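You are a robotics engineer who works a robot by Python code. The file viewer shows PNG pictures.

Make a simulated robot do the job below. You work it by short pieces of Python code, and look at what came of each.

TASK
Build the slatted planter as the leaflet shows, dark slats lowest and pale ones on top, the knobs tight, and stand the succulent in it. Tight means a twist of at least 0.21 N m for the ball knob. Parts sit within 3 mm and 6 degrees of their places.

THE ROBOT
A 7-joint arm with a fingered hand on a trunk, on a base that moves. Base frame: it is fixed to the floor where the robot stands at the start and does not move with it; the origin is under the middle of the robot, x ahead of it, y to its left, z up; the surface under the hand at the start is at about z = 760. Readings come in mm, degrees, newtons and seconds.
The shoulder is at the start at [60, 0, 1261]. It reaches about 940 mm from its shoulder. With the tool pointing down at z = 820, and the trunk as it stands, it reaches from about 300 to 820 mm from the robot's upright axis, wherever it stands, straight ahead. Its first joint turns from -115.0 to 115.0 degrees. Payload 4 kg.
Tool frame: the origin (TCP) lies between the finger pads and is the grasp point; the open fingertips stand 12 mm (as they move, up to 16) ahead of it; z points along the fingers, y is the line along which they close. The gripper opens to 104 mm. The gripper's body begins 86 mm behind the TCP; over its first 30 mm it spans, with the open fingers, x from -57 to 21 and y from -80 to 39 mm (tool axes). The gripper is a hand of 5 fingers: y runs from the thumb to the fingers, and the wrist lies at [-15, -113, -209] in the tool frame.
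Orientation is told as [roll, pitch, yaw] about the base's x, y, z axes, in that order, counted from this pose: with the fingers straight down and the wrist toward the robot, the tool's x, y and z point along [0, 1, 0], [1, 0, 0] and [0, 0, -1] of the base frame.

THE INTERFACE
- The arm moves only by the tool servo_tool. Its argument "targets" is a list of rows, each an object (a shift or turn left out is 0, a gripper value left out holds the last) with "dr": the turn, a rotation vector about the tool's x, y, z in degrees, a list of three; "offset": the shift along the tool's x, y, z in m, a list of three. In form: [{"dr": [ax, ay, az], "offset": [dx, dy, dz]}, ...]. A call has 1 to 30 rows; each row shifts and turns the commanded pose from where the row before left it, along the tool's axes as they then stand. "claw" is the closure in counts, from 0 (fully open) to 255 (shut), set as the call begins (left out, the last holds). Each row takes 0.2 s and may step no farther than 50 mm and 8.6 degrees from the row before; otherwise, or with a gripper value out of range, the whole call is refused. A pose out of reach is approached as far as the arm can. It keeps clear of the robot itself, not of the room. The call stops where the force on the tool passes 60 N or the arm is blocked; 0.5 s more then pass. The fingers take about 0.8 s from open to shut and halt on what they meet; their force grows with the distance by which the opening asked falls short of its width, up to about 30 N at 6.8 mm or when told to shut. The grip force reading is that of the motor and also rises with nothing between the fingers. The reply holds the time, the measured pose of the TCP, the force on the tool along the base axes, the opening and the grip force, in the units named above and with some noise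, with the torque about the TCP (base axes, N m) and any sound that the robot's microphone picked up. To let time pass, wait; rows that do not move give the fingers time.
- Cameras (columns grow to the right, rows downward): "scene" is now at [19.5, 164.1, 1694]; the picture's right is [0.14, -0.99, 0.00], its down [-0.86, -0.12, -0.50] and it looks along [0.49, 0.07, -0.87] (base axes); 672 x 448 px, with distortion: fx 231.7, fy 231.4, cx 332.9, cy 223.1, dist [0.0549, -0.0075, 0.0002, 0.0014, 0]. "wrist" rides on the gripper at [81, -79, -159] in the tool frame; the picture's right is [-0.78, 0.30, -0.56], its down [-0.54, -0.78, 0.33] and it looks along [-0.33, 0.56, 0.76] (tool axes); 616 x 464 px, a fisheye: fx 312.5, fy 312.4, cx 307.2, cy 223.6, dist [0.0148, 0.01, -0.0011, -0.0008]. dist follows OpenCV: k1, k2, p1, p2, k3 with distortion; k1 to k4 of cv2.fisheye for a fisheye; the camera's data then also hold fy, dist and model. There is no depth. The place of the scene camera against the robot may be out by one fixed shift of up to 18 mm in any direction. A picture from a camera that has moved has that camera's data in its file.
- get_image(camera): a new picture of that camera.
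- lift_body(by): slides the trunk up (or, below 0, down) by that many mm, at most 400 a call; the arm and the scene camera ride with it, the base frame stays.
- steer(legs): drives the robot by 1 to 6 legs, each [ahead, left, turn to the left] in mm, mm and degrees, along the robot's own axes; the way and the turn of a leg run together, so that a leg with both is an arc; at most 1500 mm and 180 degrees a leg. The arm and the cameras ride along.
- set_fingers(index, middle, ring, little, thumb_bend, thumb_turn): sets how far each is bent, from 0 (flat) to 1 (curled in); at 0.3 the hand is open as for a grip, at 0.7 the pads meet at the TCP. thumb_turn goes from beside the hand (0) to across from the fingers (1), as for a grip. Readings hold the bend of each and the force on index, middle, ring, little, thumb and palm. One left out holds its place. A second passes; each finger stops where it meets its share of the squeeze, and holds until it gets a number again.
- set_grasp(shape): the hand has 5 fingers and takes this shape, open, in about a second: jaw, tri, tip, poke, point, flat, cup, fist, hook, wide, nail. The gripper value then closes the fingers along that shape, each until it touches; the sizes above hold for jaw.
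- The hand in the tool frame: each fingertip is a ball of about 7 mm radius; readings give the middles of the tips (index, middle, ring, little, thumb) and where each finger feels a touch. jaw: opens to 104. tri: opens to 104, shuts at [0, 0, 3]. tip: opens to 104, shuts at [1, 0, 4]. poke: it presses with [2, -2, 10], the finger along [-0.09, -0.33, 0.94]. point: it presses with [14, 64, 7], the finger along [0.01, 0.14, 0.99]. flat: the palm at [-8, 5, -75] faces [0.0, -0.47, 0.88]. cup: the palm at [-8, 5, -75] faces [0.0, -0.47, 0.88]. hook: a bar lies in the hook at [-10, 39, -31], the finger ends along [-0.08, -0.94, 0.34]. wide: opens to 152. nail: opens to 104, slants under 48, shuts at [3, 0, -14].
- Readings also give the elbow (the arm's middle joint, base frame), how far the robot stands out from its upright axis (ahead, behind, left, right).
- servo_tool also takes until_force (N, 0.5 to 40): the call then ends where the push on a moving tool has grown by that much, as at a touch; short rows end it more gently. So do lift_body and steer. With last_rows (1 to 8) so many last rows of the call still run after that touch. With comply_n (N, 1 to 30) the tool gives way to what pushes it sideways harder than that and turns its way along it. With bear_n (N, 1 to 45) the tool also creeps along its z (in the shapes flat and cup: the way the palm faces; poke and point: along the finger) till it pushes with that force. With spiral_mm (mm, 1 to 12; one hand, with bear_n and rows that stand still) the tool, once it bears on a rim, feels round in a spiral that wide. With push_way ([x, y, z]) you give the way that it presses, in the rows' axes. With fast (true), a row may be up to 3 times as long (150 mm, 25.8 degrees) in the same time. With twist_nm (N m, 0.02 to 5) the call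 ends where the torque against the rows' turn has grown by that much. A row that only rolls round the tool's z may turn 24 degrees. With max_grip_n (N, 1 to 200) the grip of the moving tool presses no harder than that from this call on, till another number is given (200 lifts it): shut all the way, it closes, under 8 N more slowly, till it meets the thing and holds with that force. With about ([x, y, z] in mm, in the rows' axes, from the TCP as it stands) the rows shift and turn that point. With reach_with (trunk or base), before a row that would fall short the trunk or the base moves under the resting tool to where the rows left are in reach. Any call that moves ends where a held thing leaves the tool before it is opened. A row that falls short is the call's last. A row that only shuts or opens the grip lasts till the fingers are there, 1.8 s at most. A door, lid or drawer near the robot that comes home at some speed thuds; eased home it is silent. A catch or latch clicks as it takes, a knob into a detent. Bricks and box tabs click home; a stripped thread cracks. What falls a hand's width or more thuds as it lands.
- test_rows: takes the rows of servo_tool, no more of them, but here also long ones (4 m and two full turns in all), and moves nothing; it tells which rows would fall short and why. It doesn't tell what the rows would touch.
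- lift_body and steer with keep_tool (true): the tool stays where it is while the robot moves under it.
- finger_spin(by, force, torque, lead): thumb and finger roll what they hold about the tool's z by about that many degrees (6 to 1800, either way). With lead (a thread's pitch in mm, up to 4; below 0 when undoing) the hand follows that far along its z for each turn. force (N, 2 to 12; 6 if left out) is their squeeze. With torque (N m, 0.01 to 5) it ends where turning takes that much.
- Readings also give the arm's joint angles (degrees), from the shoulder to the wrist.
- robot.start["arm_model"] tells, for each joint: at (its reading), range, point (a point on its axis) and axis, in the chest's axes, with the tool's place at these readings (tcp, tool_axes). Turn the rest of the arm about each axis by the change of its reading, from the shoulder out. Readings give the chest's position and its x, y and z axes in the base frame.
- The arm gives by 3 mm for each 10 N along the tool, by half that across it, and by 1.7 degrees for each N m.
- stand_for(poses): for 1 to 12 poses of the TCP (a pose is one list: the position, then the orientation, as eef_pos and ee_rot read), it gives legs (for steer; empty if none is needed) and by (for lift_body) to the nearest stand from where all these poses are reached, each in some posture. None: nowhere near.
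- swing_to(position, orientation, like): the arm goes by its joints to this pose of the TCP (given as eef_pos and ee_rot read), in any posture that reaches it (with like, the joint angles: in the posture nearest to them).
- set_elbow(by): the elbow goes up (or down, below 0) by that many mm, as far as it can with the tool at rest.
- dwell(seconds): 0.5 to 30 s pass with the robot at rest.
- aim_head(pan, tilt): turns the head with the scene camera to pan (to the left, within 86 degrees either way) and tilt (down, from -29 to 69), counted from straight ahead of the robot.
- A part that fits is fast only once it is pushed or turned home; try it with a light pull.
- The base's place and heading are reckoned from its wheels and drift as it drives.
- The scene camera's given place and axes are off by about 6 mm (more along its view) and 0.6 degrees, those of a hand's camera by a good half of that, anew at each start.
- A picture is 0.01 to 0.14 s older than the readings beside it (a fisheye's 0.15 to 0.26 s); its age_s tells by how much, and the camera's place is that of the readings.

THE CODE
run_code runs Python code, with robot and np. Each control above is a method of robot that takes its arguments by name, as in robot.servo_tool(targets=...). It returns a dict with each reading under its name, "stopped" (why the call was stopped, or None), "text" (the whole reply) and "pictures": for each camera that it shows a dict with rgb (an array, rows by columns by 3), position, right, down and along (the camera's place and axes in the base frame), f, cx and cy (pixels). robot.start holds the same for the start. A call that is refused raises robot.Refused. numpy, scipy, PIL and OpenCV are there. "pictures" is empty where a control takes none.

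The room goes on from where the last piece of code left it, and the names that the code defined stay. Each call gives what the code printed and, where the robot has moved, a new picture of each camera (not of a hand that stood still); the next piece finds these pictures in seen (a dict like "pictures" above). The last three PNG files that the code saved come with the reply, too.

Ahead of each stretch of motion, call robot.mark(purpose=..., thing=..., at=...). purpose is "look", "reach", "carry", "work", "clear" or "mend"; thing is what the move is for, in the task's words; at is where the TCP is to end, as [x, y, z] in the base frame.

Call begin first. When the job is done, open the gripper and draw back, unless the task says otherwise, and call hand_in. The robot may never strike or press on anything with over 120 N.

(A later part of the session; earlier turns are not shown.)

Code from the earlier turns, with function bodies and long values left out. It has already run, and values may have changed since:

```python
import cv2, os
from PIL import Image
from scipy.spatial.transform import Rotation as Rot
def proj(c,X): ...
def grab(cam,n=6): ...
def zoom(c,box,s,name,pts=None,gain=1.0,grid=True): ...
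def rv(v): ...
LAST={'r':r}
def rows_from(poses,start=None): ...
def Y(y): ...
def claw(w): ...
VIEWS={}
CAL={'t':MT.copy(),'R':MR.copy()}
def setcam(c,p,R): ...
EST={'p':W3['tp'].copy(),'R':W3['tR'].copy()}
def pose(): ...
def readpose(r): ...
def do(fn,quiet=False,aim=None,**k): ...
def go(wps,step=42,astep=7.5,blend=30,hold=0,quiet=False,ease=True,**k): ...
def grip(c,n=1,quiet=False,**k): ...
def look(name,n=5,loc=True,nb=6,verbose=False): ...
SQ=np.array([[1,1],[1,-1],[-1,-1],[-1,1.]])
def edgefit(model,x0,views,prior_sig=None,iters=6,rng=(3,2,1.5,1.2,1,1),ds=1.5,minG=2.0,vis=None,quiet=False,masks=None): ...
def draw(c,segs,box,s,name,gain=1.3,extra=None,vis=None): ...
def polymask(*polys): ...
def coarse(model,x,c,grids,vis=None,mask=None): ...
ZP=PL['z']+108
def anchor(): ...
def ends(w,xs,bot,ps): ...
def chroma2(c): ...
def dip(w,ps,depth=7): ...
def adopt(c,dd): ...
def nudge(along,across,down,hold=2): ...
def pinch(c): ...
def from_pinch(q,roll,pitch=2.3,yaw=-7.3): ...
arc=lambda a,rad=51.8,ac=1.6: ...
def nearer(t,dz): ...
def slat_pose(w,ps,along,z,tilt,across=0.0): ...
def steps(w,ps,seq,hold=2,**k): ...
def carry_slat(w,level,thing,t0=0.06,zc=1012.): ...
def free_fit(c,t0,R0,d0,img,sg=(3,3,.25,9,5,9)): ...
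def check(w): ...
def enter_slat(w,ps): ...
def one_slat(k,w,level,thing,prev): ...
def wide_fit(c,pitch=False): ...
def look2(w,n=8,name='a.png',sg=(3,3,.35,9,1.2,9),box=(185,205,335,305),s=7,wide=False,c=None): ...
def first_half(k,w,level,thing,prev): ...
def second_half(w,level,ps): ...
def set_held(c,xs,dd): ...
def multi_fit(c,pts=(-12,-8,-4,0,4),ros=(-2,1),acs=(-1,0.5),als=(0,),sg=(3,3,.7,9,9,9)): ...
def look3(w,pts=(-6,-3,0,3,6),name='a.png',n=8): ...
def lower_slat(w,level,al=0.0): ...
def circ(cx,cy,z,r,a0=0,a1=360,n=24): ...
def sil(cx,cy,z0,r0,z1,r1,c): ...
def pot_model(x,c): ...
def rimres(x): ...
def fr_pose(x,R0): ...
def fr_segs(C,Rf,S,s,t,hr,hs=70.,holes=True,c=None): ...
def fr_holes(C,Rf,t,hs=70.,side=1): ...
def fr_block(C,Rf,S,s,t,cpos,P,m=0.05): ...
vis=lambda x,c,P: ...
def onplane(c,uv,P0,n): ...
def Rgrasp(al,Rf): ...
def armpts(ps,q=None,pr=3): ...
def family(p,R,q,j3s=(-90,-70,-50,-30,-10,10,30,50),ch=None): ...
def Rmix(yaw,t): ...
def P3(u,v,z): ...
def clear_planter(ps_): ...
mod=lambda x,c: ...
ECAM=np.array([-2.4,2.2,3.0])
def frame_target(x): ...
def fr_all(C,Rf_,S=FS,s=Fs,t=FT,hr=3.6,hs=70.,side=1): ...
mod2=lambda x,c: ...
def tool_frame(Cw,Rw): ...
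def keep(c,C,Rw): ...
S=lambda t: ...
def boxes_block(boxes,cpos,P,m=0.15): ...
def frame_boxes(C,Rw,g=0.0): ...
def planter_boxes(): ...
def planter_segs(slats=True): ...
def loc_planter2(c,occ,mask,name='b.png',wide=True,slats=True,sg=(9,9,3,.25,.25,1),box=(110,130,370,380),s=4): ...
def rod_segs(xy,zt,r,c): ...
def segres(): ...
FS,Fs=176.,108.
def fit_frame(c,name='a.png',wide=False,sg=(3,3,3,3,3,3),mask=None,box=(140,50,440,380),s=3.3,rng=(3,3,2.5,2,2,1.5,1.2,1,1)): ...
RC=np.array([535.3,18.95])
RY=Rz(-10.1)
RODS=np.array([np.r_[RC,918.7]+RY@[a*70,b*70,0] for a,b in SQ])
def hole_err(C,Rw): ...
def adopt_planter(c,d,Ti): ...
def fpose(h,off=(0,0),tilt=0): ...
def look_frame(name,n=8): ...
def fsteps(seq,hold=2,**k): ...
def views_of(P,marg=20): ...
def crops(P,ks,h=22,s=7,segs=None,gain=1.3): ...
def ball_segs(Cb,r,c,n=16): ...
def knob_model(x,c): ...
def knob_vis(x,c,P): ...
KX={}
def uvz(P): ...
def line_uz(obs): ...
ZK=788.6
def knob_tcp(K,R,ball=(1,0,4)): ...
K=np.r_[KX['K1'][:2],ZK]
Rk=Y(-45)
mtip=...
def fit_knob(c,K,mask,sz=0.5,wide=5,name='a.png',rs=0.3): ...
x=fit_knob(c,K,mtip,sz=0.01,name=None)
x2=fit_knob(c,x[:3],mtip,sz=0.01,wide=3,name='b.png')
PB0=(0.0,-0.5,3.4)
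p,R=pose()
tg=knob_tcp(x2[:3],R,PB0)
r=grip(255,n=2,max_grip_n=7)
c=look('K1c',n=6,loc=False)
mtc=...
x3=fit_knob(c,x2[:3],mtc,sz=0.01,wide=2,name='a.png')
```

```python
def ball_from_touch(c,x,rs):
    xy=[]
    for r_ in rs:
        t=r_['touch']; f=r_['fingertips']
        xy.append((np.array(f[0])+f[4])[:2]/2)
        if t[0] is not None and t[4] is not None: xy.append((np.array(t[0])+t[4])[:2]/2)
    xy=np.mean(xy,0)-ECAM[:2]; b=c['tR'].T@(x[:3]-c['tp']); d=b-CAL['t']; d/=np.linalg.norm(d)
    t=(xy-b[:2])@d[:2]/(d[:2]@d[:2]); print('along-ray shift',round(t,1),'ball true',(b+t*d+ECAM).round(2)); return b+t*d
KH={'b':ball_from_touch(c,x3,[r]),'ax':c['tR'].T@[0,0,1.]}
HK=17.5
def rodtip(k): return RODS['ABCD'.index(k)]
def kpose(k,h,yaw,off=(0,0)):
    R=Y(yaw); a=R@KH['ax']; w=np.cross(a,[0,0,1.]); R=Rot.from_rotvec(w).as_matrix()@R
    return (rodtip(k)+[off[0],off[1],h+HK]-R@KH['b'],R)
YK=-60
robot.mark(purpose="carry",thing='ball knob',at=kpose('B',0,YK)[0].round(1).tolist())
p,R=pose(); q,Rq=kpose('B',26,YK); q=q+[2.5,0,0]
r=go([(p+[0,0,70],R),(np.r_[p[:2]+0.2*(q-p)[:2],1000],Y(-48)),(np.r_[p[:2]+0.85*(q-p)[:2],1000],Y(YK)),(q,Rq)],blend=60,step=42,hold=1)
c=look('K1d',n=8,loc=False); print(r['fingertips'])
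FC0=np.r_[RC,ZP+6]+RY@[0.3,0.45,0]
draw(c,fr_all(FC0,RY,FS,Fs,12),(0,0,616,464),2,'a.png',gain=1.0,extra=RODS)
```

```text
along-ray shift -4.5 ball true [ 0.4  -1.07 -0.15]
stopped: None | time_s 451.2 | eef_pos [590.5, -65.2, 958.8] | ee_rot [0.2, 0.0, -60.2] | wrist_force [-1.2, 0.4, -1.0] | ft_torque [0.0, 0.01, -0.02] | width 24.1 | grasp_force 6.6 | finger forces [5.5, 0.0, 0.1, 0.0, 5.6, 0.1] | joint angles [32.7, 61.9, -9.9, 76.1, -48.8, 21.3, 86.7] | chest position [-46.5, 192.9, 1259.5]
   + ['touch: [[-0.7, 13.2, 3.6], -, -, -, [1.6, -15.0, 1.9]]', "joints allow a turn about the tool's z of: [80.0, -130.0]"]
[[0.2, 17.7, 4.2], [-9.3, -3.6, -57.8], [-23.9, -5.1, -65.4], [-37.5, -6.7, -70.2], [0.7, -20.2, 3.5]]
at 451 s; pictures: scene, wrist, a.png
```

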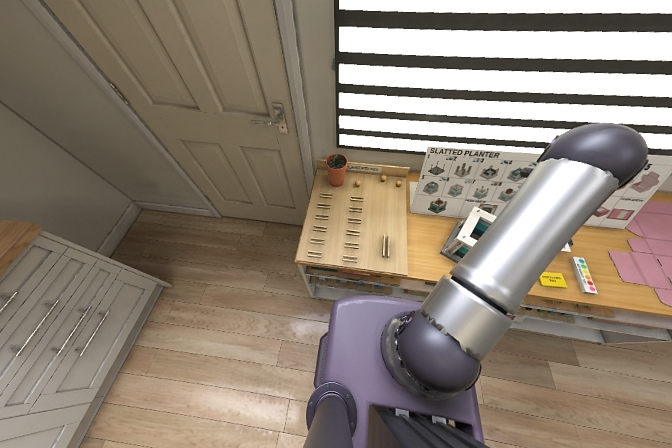

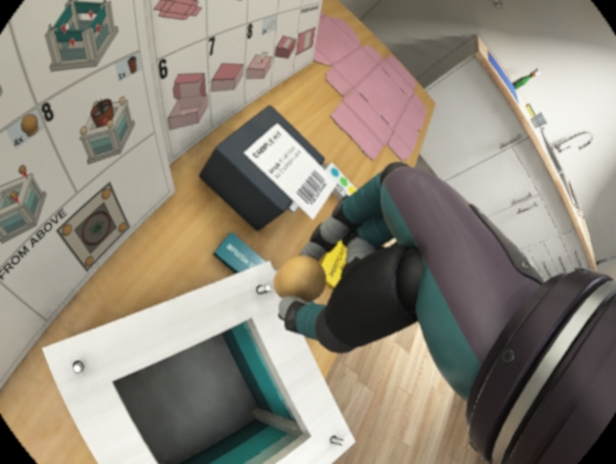

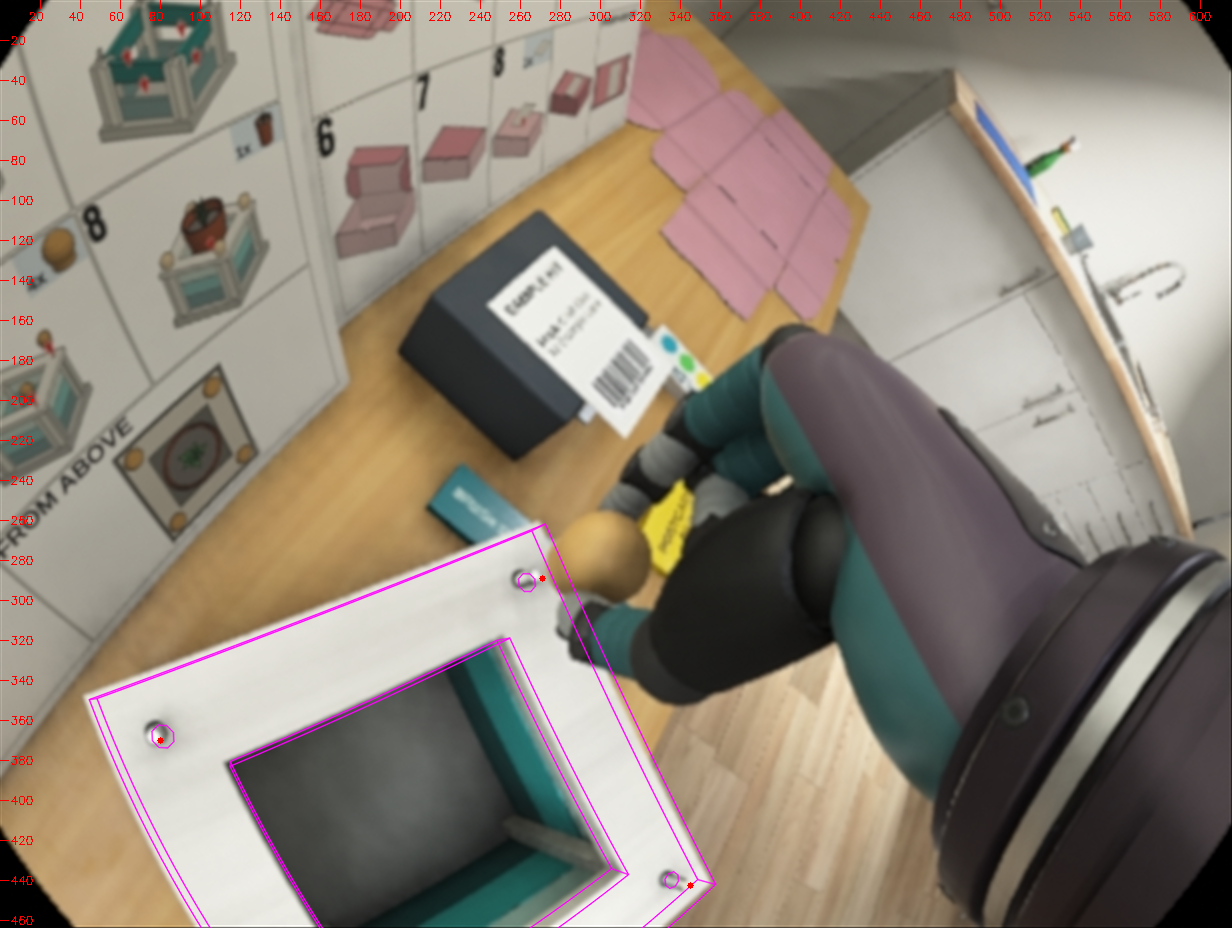

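```python
mkn=mtc.copy(); cv2.circle(mkn,(299,279),31,0,-1)
PLACED=[]
def loc_frame(c,mask,name='a.png',wide=True,box=(0,200,400,464),s=3):
    T=lambda d:(FC0+d[:3],rv(d[3:6])@RY)
    def m(d,c):
        C,Rw=T(d); sg=fr_segs(C,Rw,FS+d[6],Fs-d[6],12.,3); return sg
    def v(d,c,P):
        C,Rw=T(d); ok=~fr_block(C,Rw,FS+d[6],Fs-d[6],12.,c['position'],P)
        dr=P-c['position']; dr/=np.linalg.norm(dr,axis=1,keepdims=True)
        for k in PLACED:
            for z_ in (ZP+12+6,ZP+12+18): ok&=np.linalg.norm(np.cross(np.r_[rodtip(k)[:2],z_]+d[:3]-c['position'],dr),axis=1)>18
        return ok
    d=np.zeros(7)
    if wide: d=coarse(m,d,c,[(0,np.arange(-7,7.1,1)),(1,np.arange(-6,6.1,1)),(2,[-2,0,2])]+([(5,np.arange(-4,4.1,1))] if wide=='yaw' else []),v,mask)
    d=edgefit(m,d,[c],prior_sig=[9,9,3,.25,.25,2,.5],vis=v,masks=[mask],iters=7,rng=(2.5,2,1.5,1.2,1,1,1))
    Rm=rv(d[3:6]); setcam(c,(c['tp']-FC0-d[:3])@Rm+FC0,Rm.T@c['tR']); EST['p'],EST['R']=c['tp'].copy(),c['tR'].copy()
    d0=np.r_[np.zeros(6),d[6]]
    if name: draw(c,m(d0,c),box,s,name,gain=1.0,vis=lambda P:v(d0,c,P),extra=RODS)
    return d
c=VIEWS['K1d']; d=loc_frame(c,mkn)
def rod_crops(c,ks,name):
    row=[]
    for q in ks:
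        u=proj(c,rodtip(q)-[0,0,5])[0].round().astype(int)
        row.append(draw(c,circ(*rodtip(q),2.1,n=10)+circ(*(FC0+RY@np.r_[SQ['ABCD'.index(q)]*70,6]),3.6,n=12),(u[0]-14,u[1]-12,u[0]+14,u[1]+12),14,None,gain=0.95))
    Image.fromarray(np.hstack(row)).save(name)
rod_crops(c,'ABC','b.png')
def held_knob(c,name='c.png',mask=None):
    mask=mtc if mask is None else mask; p,R=c['tp'],c['tR']; b0=p+R@KH['b']; a0=R@KH['ax']; e1=np.cross(R[:,1],a0); e1/=np.linalg.norm(e1); e2=np.cross(a0,e1)
    dv=(b0-c['position']); dv/=np.linalg.norm(dv); f1=np.cross(dv,[0,0,1.]); f1/=np.linalg.norm(f1); f2=np.cross(dv,f1)
    def g(x): 
        Rk=Rot.from_rotvec(np.radians(x[2]*e1+x[3]*e2)).as_matrix()@np.c_[e1,e2,a0]; B=b0+x[0]*f1+x[1]*f2; return B,Rk,{'position':(c['position']-B)@Rk}
    def m(x,c_):
        B,Rk,cl=g(x); return [(B+Rk@a,B+Rk@b) for a,b in knob_model([0,0,0,x[4],x[4]*11.5/15,-x[4]*17.5/15],cl)]
    def v(x,c_,P):
        B,Rk,cl=g(x); return knob_vis([0,0,0,x[4],x[4]*11.5/15,-x[4]*17.5/15],cl,(P-B)@Rk)
    x=edgefit(m,[0,0,0,0,14.5],[c],prior_sig=[3,3,6,6,.3],vis=v,masks=[mask],rng=(2.5,2,1.5,1.2,1.2,1.2),minG=1.0,ds=0.8)
    B,Rk,cl=g(x); u=proj(c,B)[0].round().astype(int)
    if name: draw(c,m(x,c),(u[0]-50,u[1]-40,u[0]+40,u[1]+40),9,name,gain=1.1,vis=lambda P:v(x,c,P))
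    return R.T@(B-p),R.T@Rk[:,2],x
print(held_knob(VIEWS['K1c'],None)); print(held_knob(c))
```

```text
fit [ 2.13  1.06 -0.6   0.34  0.1   0.07  0.27] sd [0.02 0.03 0.08 0.11 0.06 0.02 0.03] n 759 mad 0.11
fit [ 0.04  0.04  0.12  1.46 14.49] sd [0.06 0.1  0.95 0.78 0.07] n 126 mad 0.11
(array([ 2.79, -3.33, -3.13]), array([-0.03, -0.01, -1.  ]), array([ 0.04,  0.04,  0.12,  1.46, 14.49]))
fit [-0.18  0.16  1.68  1.1  14.56] sd [0.06 0.1  0.86 0.74 0.07] n 127 mad 0.14
(array([ 3.02, -3.24, -3.06]), array([-0.02, -0.03, -1.  ]), array([-0.18,  0.16,  1.68,  1.1 , 14.56]))
at 451 s; pictures: a.png, b.png, c.png
```

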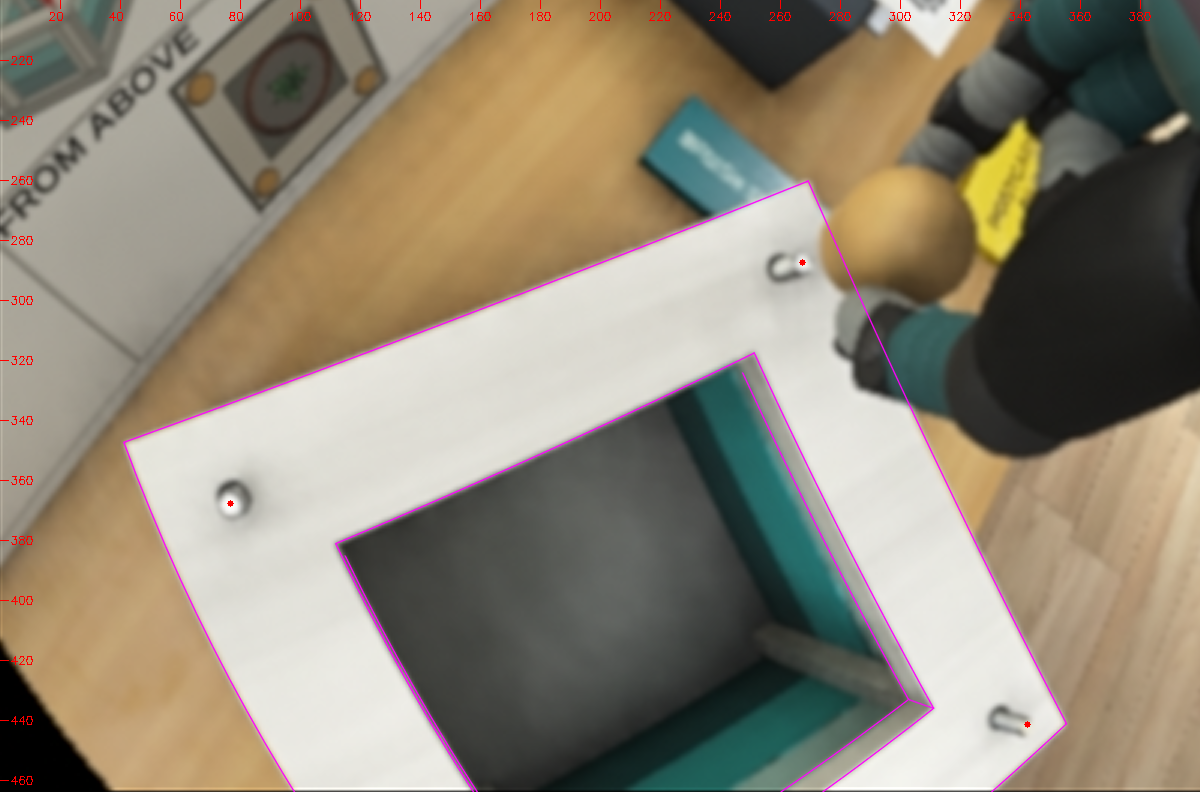

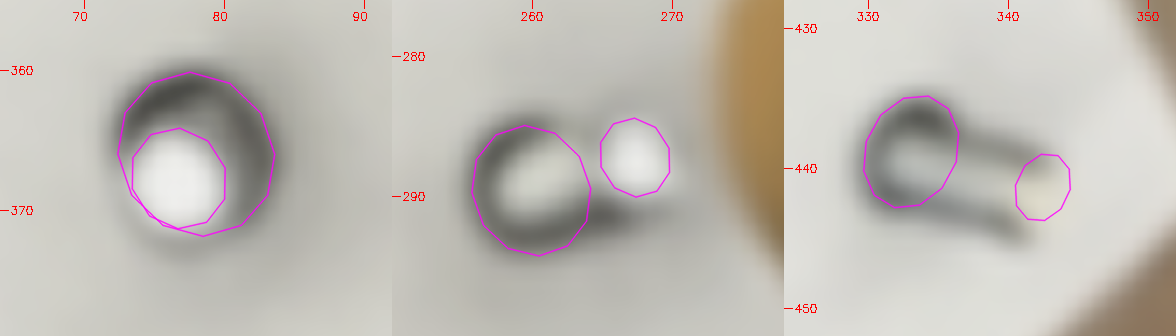

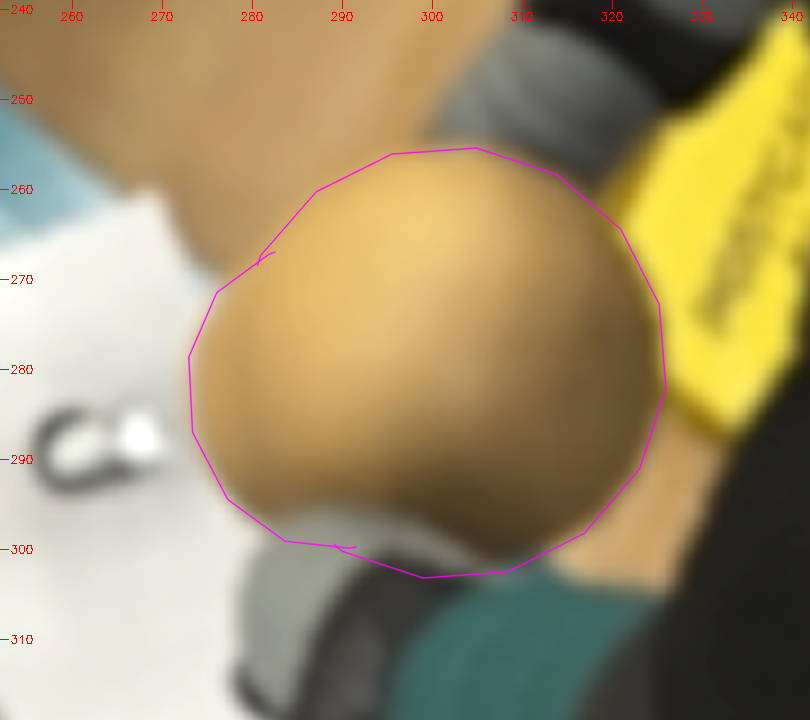

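```python
b_,ax_,x_=held_knob(c,None); dv=b_-CAL['t']; dv/=np.linalg.norm(dv); KH['b']=b_+1.0*dv; HK=17.2
def kerr(c,k):
    base=c['tp']+c['tR']@(KH['b']-HK*KH['ax']); e=base-rodtip(k); print('knob base - rod tip',e.round(2),'tilt',np.degrees(c['tR']@KH['ax'])[:2].round(1)); return e
kerr(c,'B')
r=go([kpose('B',4.5,YK)],step=10,hold=1)
c=look('K1e',n=6,loc=False); d=loc_frame(c,mkn); e=kerr(c,'B'); print(held_knob(c))
```

```text
fit [-0.18  0.16  1.68  1.1  14.56] sd [0.06 0.1  0.86 0.74 0.07] n 127 mad 0.14
knob base - rod tip [-2.84  0.14 26.58] tilt [-0.4  0.4]
stopped: None | time_s 452.4 | eef_pos [595.4, -66.9, 934.8] | ee_rot [-0.1, 0.7, -59.7] | wrist_force [-0.5, -0.2, -0.3] | ft_torque [0.03, 0.01, 0.0] | width 23.9 | grasp_force 6.5 | finger forces [5.6, 0.0, 0.0, 0.0, 5.6, 0.0] | joint angles [33.1, 65.2, -9.8, 73.5, -48.4, 20.7, 86.3] | chest position [-46.4, 192.8, 1259.5]
   + ['touch: [[-0.7, 13.5, 2.7], -, -, -, [0.6, -15.2, 1.9]]', "joints allow a turn about the tool's z of: [80.0, -130.0]"]
fit [ 2.74 -0.58 -1.67  0.13  0.03  0.03  0.24] sd [0.02 0.03 0.08 0.11 0.06 0.02 0.03] n 709 mad 0.11
knob base - rod tip [ 0.73 -0.07  4.47] tilt [ 0.2 -0.2]
fit [ 0.33 -0.3  -0.26  0.37 14.65] sd [0.07 0.08 0.82 0.62 0.06] n 119 mad 0.11
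(array([ 2.21, -2.9 , -2.41]), array([-0.01, -0.  , -1.  ]), array([ 0.33, -0.3 , -0.26,  0.37, 14.65]))
at 452 s; pictures: scene, wrist, a.png, c.png
```

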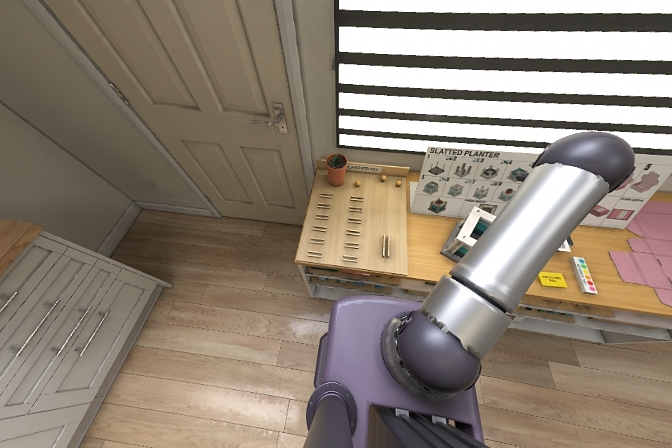

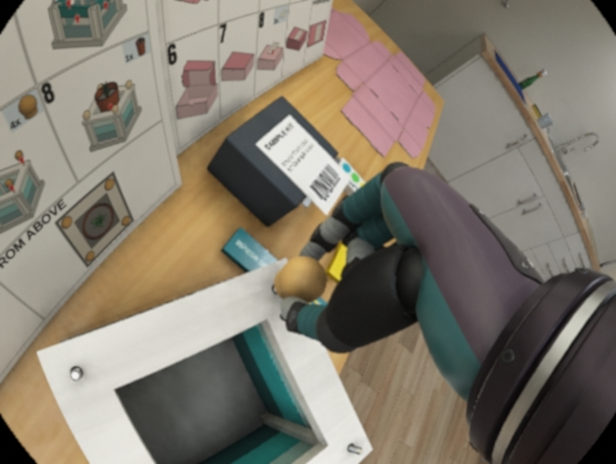

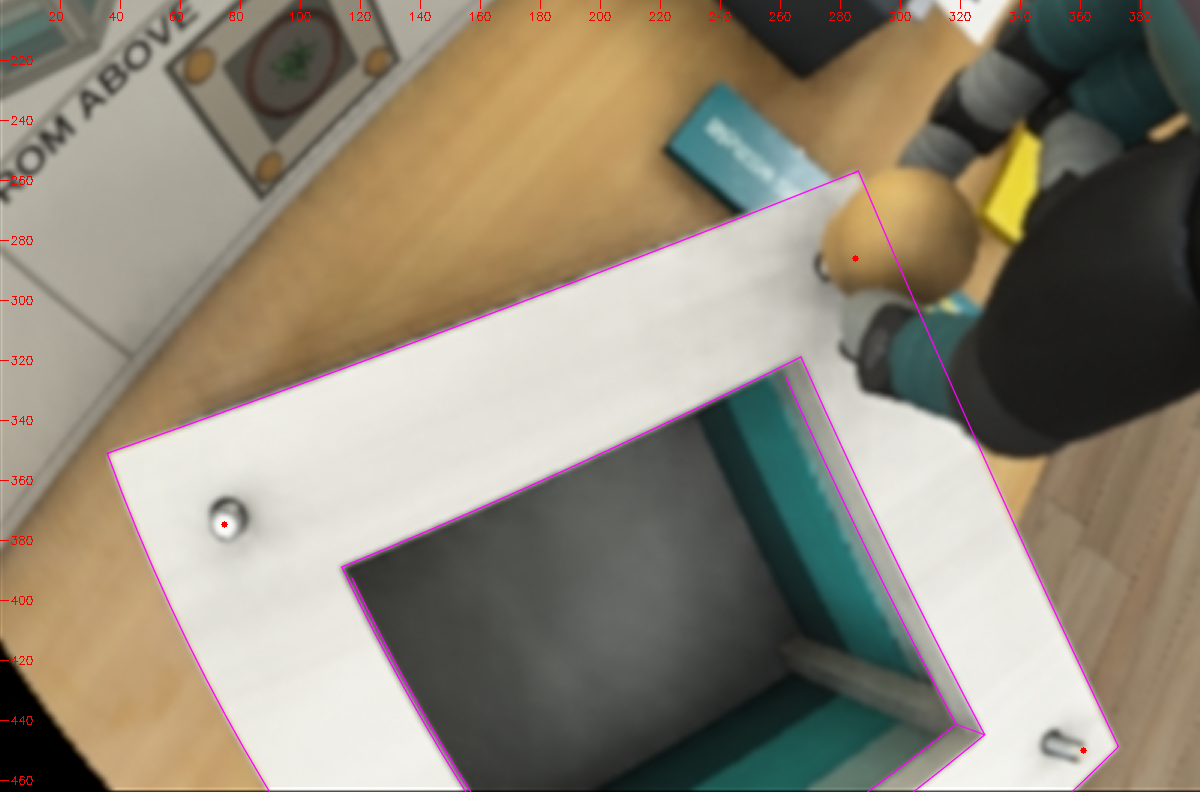

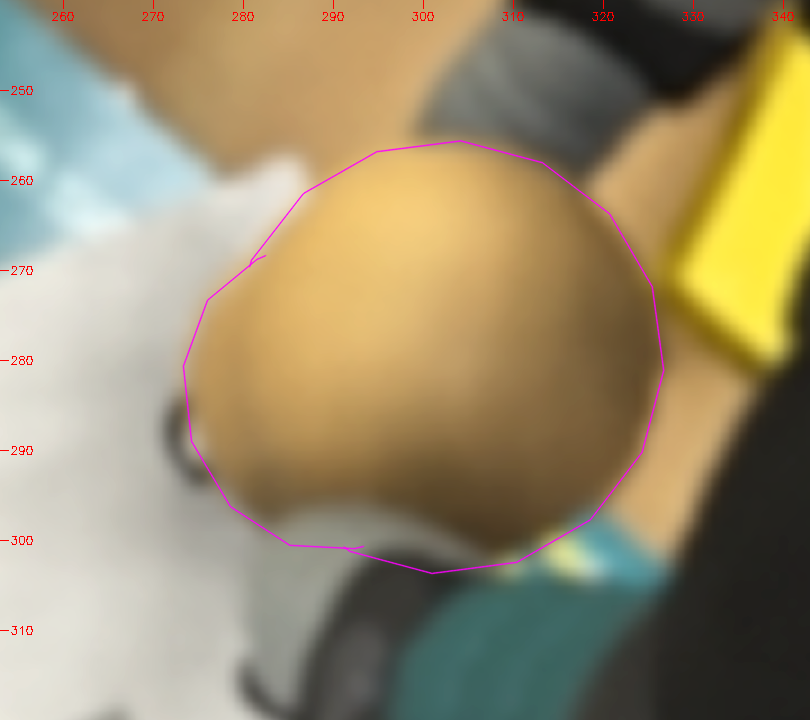

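```python
def ksteps(k,hs,yaw,off=(0,0),hold=0,**kw):
    P=[kpose(k,h,yaw,off) for h in hs]
    r=do(robot.servo_tool,True,aim=P[-1],targets=rows_from(P)+[{'offset':[0,0,0]}]*hold,**kw)
    print(r['stopped'] and r['stopped'][:40],r['eef_pos'],'F',r.get('mean force',r['wrist_force']),'T',r['ft_torque'],'w',r['width'],r.get('sound')); return r
r=ksteps('B',[3,1.5,0,-1.5,-3,-4.5,-6,-7.5,-9],YK,off=(0.2,0.1),until_force=2.5)
c=look('K1f',n=6,loc=False); d=loc_frame(c,mkn); e=kerr(c,'B'); print(held_knob(c)); print(r['text'])
```

```text
stopped in row 9: the force on the tool  [593.3, -64.8, 925.2] F [-0.3, -0.3, 0.1] T [0.01, 0.02, 0.06] w 23.7 None
fit [ 2.02  0.36 -0.58  0.12  0.02  0.09  0.19] sd [0.02 0.03 0.08 0.11 0.06 0.02 0.03] n 700 mad 0.11
knob base - rod tip [ 0.1   0.75 -7.18] tilt [ 0.2 -0.2]
fit [ 0.32 -0.34 -1.56  1.82 14.64] sd [0.06 0.08 0.83 0.62 0.05] n 126 mad 0.11
(array([ 2.18, -2.87, -2.43]), array([-0.03,  0.02, -1.  ]), array([ 0.32, -0.34, -1.56,  1.82, 14.64]))
time_s: 454.8
eef_pos: [593.3, -64.8, 925.2]
ee_rot: [-0.2, 0.5, -60.1]
wrist_force: [-0.3, -0.3, 0.1]
ft_torque: [0.01, 0.02, 0.06]
width: 23.7
grasp_force: 6.7
shape: tip
bend: [0.61, 1.0, 1.0, 1.0, 0.6, 1.0]
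finger forces: [6.1, 0.0, 0.1, 0.1, 6.3, 0.0]
fingertips: [[0.2, 17.7, 4.2], [-9.3, -3.6, -57.8], [-25.0, -4.7, -64.9], [-37.5, -6.7, -70.2], [0.7, -21.1, 3.4]]
touch: [[0.0, 13.2, 3.3], -, -, -, [2.0, -15.2, 1.9]]
joint angles: [32.4, 66.7, -10.8, 73.0, -48.1, 20.2, 87.4]
elbow: [322.8, 139.0, 1401.1]
joints allow a turn about the tool's z of: [70.0, -50.0]
trunk travel left (down, up): [-840.0, 150.0]
robot x, y, heading: [-50.8, 190.5, 18.9]
stands out: [556.0, 276.0, 276.0, 498.0]
chest position: [-46.5, 192.9, 1259.5]
chest axes: [[0.9458, 0.3246, -0.0016], [-0.3246, 0.9458, 0.0007], [0.0018, -0.0001, 1.0]]
head pan, tilt: [7.8, 60.1]
stopped in row 9: the force on the tool changed by as much as was asked; the commanded pose now lies on the row's line, as far along as the tool got
at 455 s; pictures: scene, wrist, a.png, c.png
```

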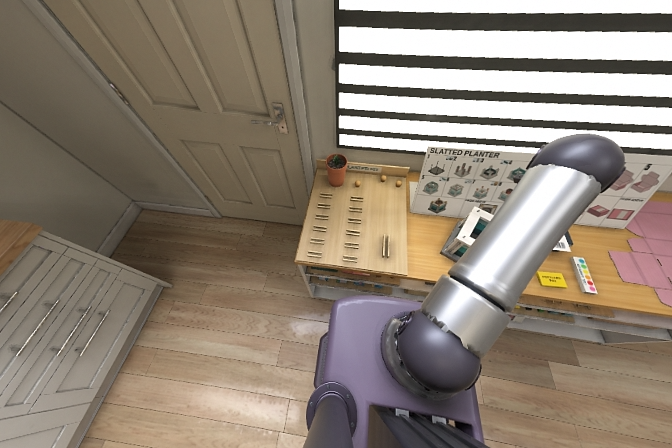

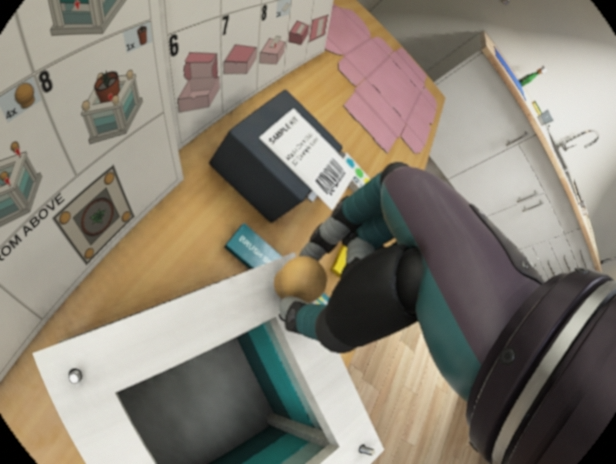

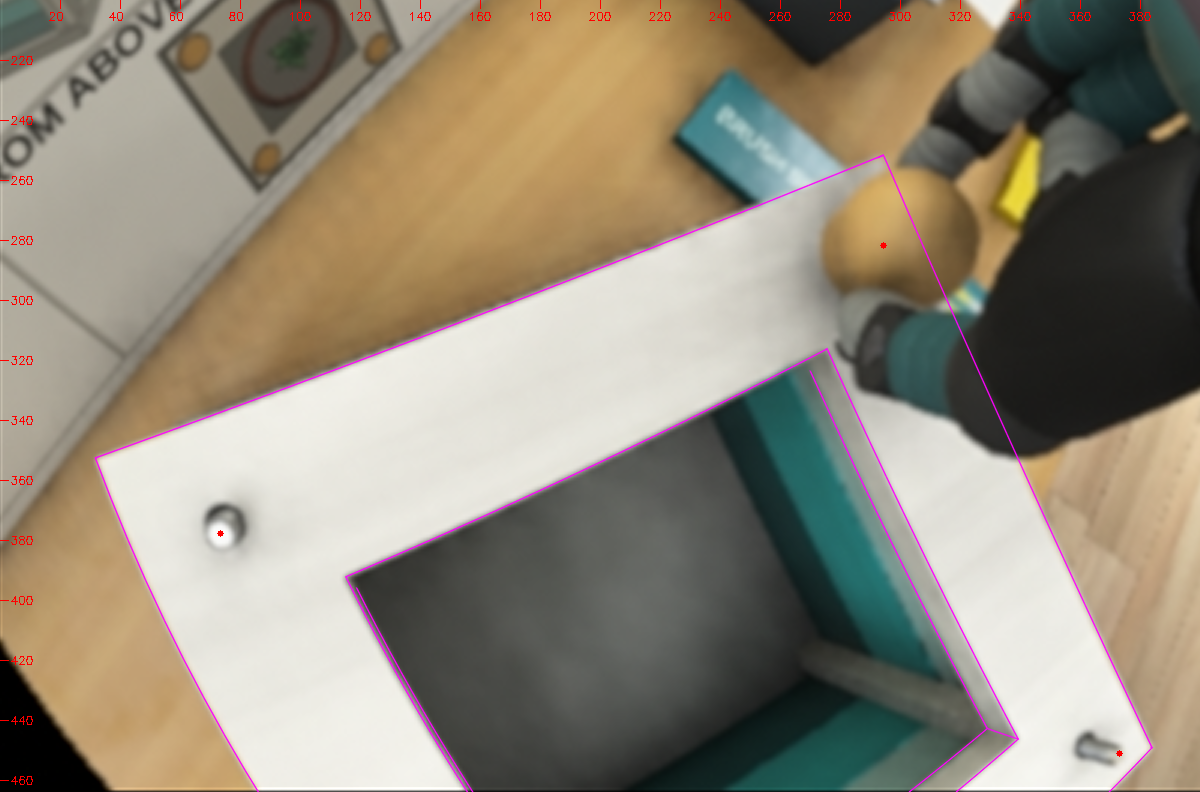

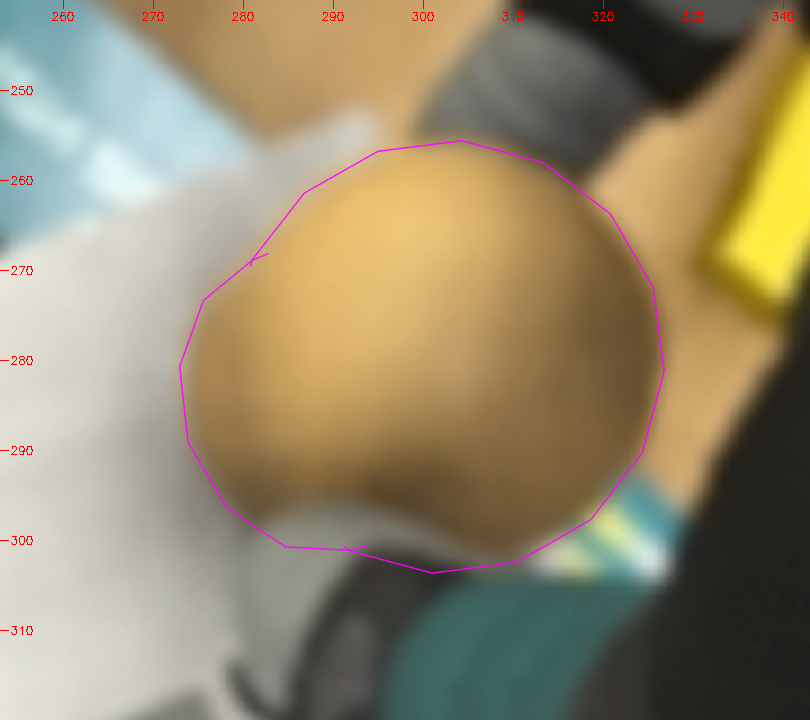

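```python
robot.mark(purpose="work",thing='ball knob',at=(pose()[0]-[0,0,4]).round(1).tolist())
r=do(robot.finger_spin,True,by=540,force=6,torque=0.28,lead=1.0); print(r['text'])
c=look('K1g',n=6,loc=False); d=loc_frame(c,mkn)
def knob_on_rod(c,k,name='c.png',mask=None,h0=-8):
    mask=mtc if mask is None else mask
    m=lambda x,c:knob_model([*(rodtip(k)[:2]+x[1:3]),918.7+x[0]+HK,x[3],11.3,918.7+x[0]],c); v=lambda x,c,P:knob_vis([*(rodtip(k)[:2]+x[1:3]),918.7+x[0]+HK,x[3],11.3,918.7+x[0]],c,P)
    x=coarse(m,[h0,0,0,14.65],c,[(0,np.arange(-6,6.1,.75))],v,mask)
    x=edgefit(m,x,[c],prior_sig=[9,.01,.01,.3],vis=v,masks=[mask],rng=(2.5,2,1.5,1.2,1.2,1.2),minG=1.0,ds=0.8)
    u=proj(c,rodtip(k)+[0,0,8])[0].round().astype(int)
    if name: draw(c,m(x,c),(u[0]-50,u[1]-45,u[0]+50,u[1]+45),8,name,gain=1.1,vis=lambda P:v(x,c,P))
    print('gap over frame',round(918.7+x[0]-ZP-12,2)); return x
knob_on_rod(VIEWS['K1f'],'B',None); knob_on_rod(c,'B')
```

```text
time_s: 484.9
eef_pos: [595.8, -66.2, 923.9]
ee_rot: [-0.2, 0.6, -60.2]
wrist_force: [0.5, 0.3, 0.2]
ft_torque: [0.04, 0.05, 0.0]
width: 27.0
grasp_force: 0.1
shape: tip
bend: [0.59, 0.95, 0.97, 0.99, 0.63, 1.0]
finger forces: [0.1, 0.0, 0.1, 0.1, 0.1, 0.1]
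fingertips: [[8.2, 21.0, 3.9], [-8.7, -3.1, -50.9], [-24.5, -6.1, -59.2], [-36.5, -6.7, -64.4], [-9.0, -22.2, 3.2]]
joint angles: [32.4, 66.9, -10.8, 72.7, -48.1, 20.2, 87.4]
elbow: [319.7, 136.4, 1398.9]
trunk travel left (down, up): [-840.0, 150.0]
robot x, y, heading: [-50.8, 190.5, 18.9]
stands out: [556.0, 276.0, 276.0, 499.0]
chest position: [-46.4, 192.9, 1259.5]
chest axes: [[0.9458, 0.3247, -0.0017], [-0.3247, 0.9458, 0.0007], [0.0019, -0.0001, 1.0]]
head pan, tilt: [7.8, 60.1]
fingers rolled: 542.0
strokes: 15
fit [ 3.29 -0.44 -0.7  -0.09 -0.01  0.09  0.2 ] sd [0.02 0.03 0.08 0.11 0.06 0.02 0.03] n 692 mad 0.11
fit [-7.42 -0.    0.   14.54] sd [0.1  0.01 0.01 0.05] n 125 mad 0.36
gap over frame 3.96
fit [-9.38 -0.    0.   14.7 ] sd [0.11 0.01 0.01 0.06] n 127 mad 0.32
gap over frame 2.0
at 485 s; pictures: scene, wrist, a.png, c.png
```

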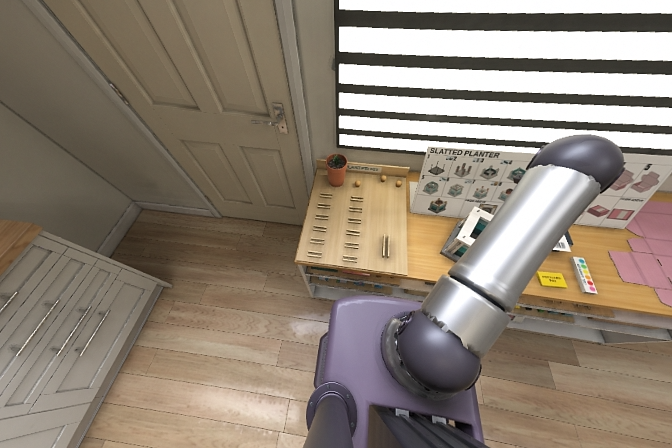

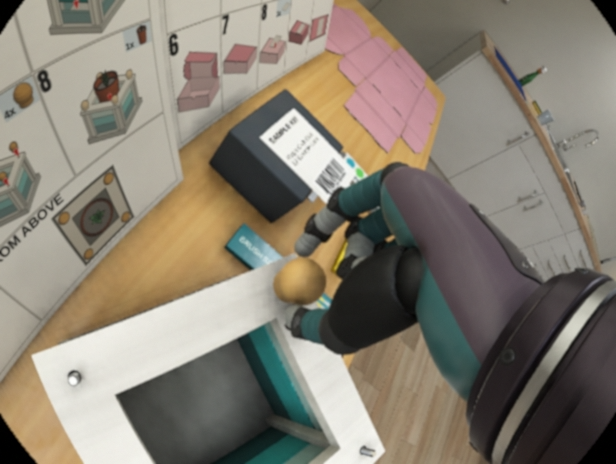

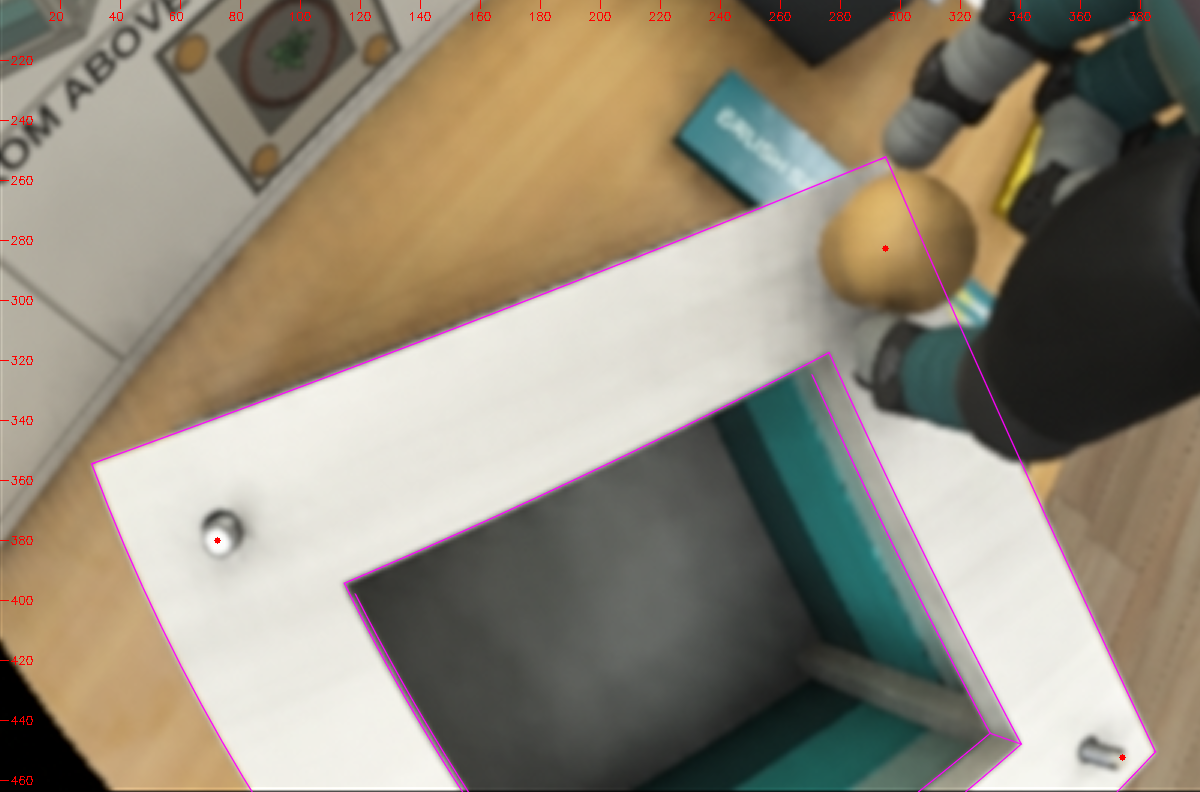

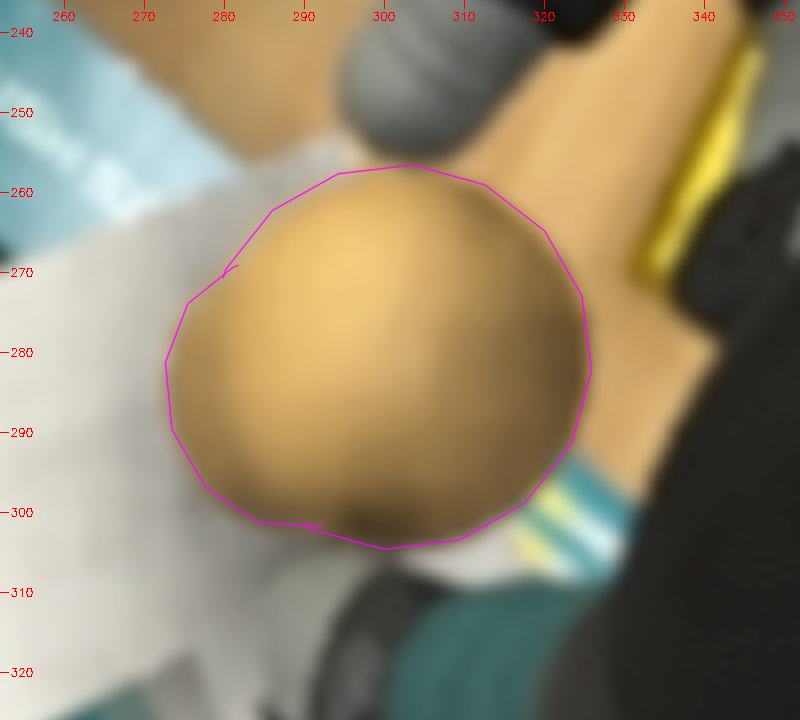

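```python
r=do(robot.finger_spin,True,by=1080,force=6,torque=0.28,lead=1.0); print(r['text'])
c=look('K1h',n=6,loc=False); d=loc_frame(c,mkn,wide='yaw'); knob_on_rod(c,'B',h0=-10)
```

```text
time_s: 557.2
eef_pos: [592.3, -62.7, 921.5]
ee_rot: [-0.3, 0.3, -109.4]
wrist_force: [0.4, -1.3, 0.1]
mean force: [-1.39, 1.01, -0.22]
ft_torque: [0.03, -0.02, 0.01]
width: 37.6
grasp_force: 0.1
shape: tip
bend: [0.55, 0.93, 0.95, 0.96, 0.56, 1.0]
finger forces: [0.0, 0.0, 0.1, 0.0, 0.0, 0.0]
fingertips: [[0.0, 26.4, 3.4], [-8.6, -4.1, -46.2], [-25.3, -6.9, -54.9], [-37.1, -8.1, -61.9], [0.1, -26.7, 2.8]]
joint angles: [23.8, 80.1, -25.7, 47.5, -12.6, 60.2, 105.3]
elbow: [354.6, 181.8, 1318.8]
trunk travel left (down, up): [-840.0, 150.0]
robot x, y, heading: [-50.8, 190.5, 18.9]
stands out: [641.0, 276.0, 276.0, 495.0]
chest position: [-46.1, 193.1, 1259.6]
chest axes: [[0.9458, 0.3247, -0.002], [-0.3247, 0.9458, 0.0006], [0.0021, 0.0001, 1.0]]
head pan, tilt: [7.8, 60.1]
fingers rolled: 1054.0
strokes: 24
fit [ 7.32 -4.32 -0.34  0.26  0.08  2.25  0.3 ] sd [0.11 0.1  0.15 0.1  0.06 0.06 0.05] n 613 mad 0.13
fit [-10.86  -0.     0.    14.87] sd [0.09 0.01 0.01 0.04] n 161 mad 0.16
gap over frame 0.52
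at 557 s; pictures: scene, wrist, a.png, c.png
```

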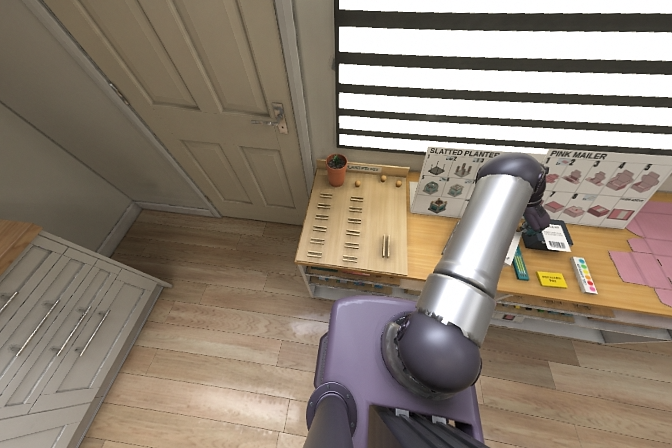

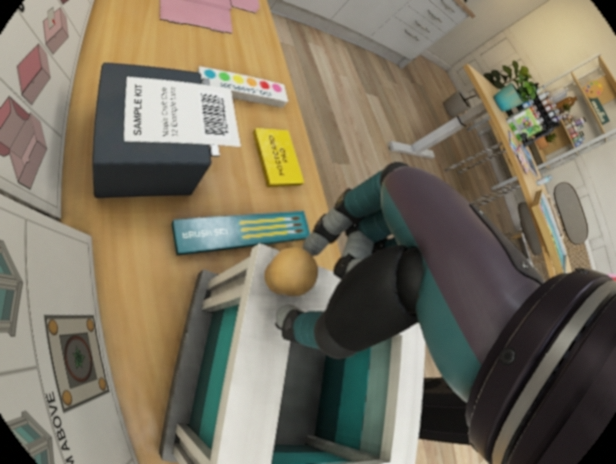

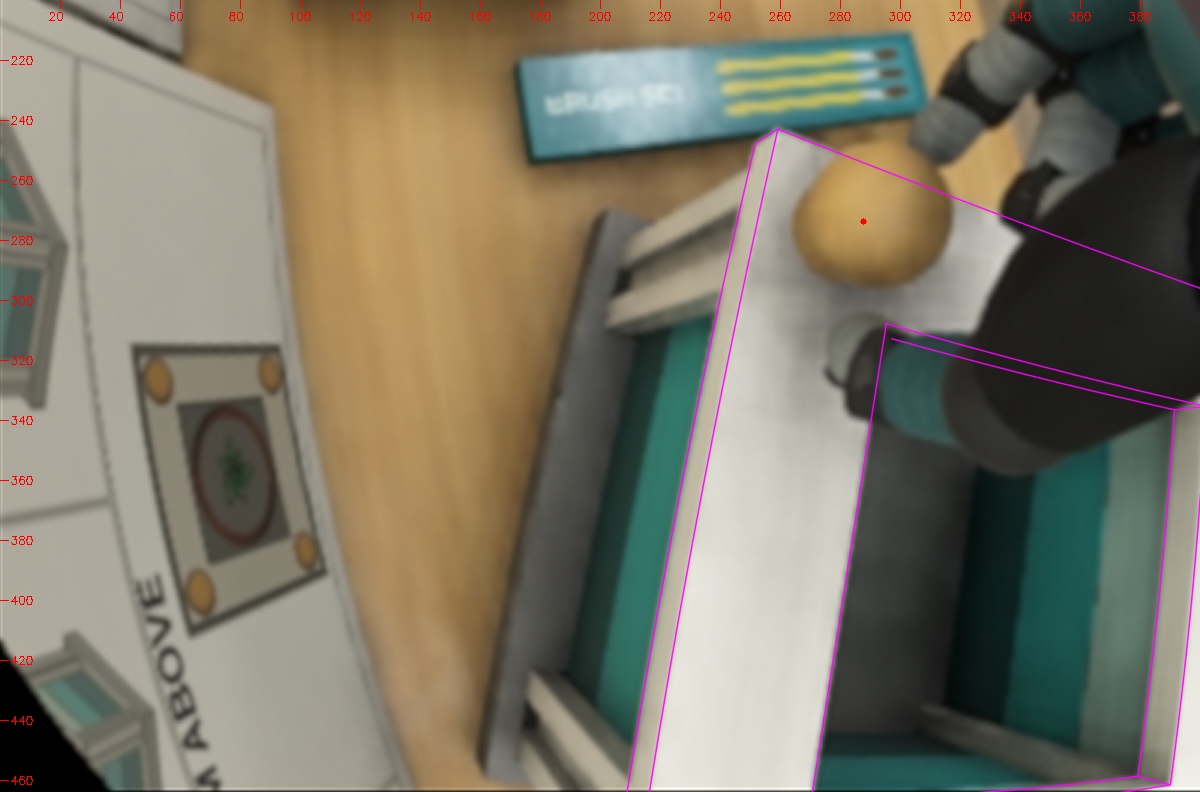

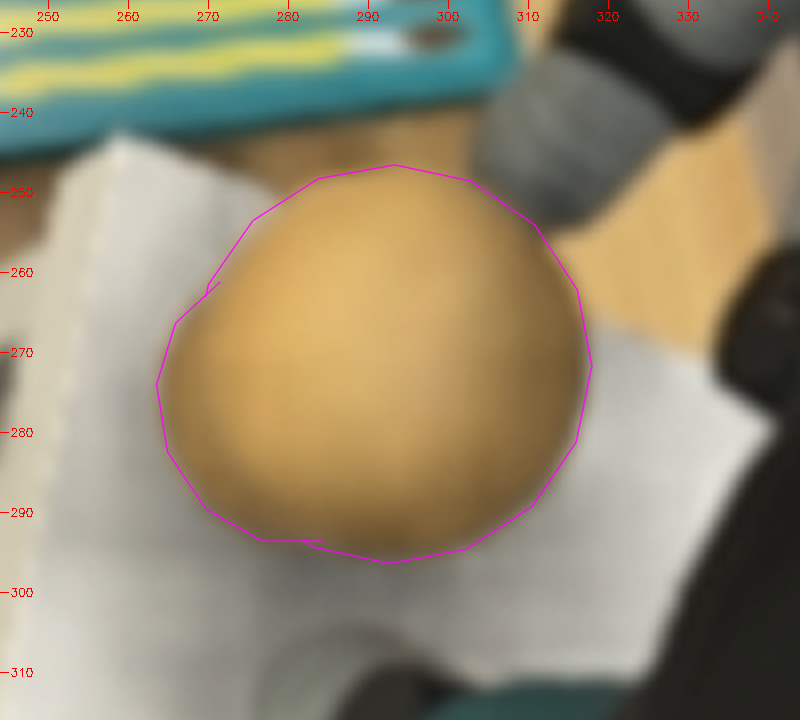

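```python
print({k:v for k,v in r.items() if k not in('pictures','text')})
print('ball in tool true',c['tR'].T@(np.r_[rodtip('B')[:2],ZP+12+0.3+HK]-c['tp'])+ECAM)
sc=grab('scene',6); zoom(sc,(420,180,580,310),7,'a.png')
zoom(c,(150,190,350,340),6,'b.png',gain=1.3)
```

```text
{'stopped': None, 'time_s': 557.2, 'eef_pos': [592.3, -62.7, 921.5], 'ee_rot': [-0.3, 0.3, -109.4], 'wrist_force': [0.4, -1.3, 0.1], 'mean force': [-1.39, 1.01, -0.22], 'ft_torque': [0.03, -0.02, 0.01], 'width': 37.6, 'grasp_force': 0.1, 'shape': 'tip', 'bend': [0.55, 0.93, 0.95, 0.96, 0.56, 1.0], 'finger forces': [0.0, 0.0, 0.1, 0.0, 0.0, 0.0], 'fingertips': [[0.0, 26.4, 3.4], [-8.6, -4.1, -46.2], [-25.3, -6.9, -54.9], [-37.1, -8.1, -61.9], [0.1, -26.7, 2.8]], 'joint angles': [23.8, 80.1, -25.7, 47.5, -12.6, 60.2, 105.3], 'elbow': [354.6, 181.8, 1318.8], 'trunk travel left (down, up)': [-840.0, 150.0], 'robot x, y, heading': [-50.8, 190.5, 18.9], 'stands out': [641.0, 276.0, 276.0, 495.0], 'chest position': [-46.1, 193.1, 1259.6], 'chest axes': [[0.9458, 0.3247, -0.002], [-0.3247, 0.9458, 0.0006], [0.0021, 0.0001, 1.0]], 'head pan, tilt': [7.8, 60.1], 'fingers rolled': 1054.0, 'strokes': 24}
ball in tool true [ 8.18  0.28 -0.02]
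at 557 s; pictures: a.png, b.png
```

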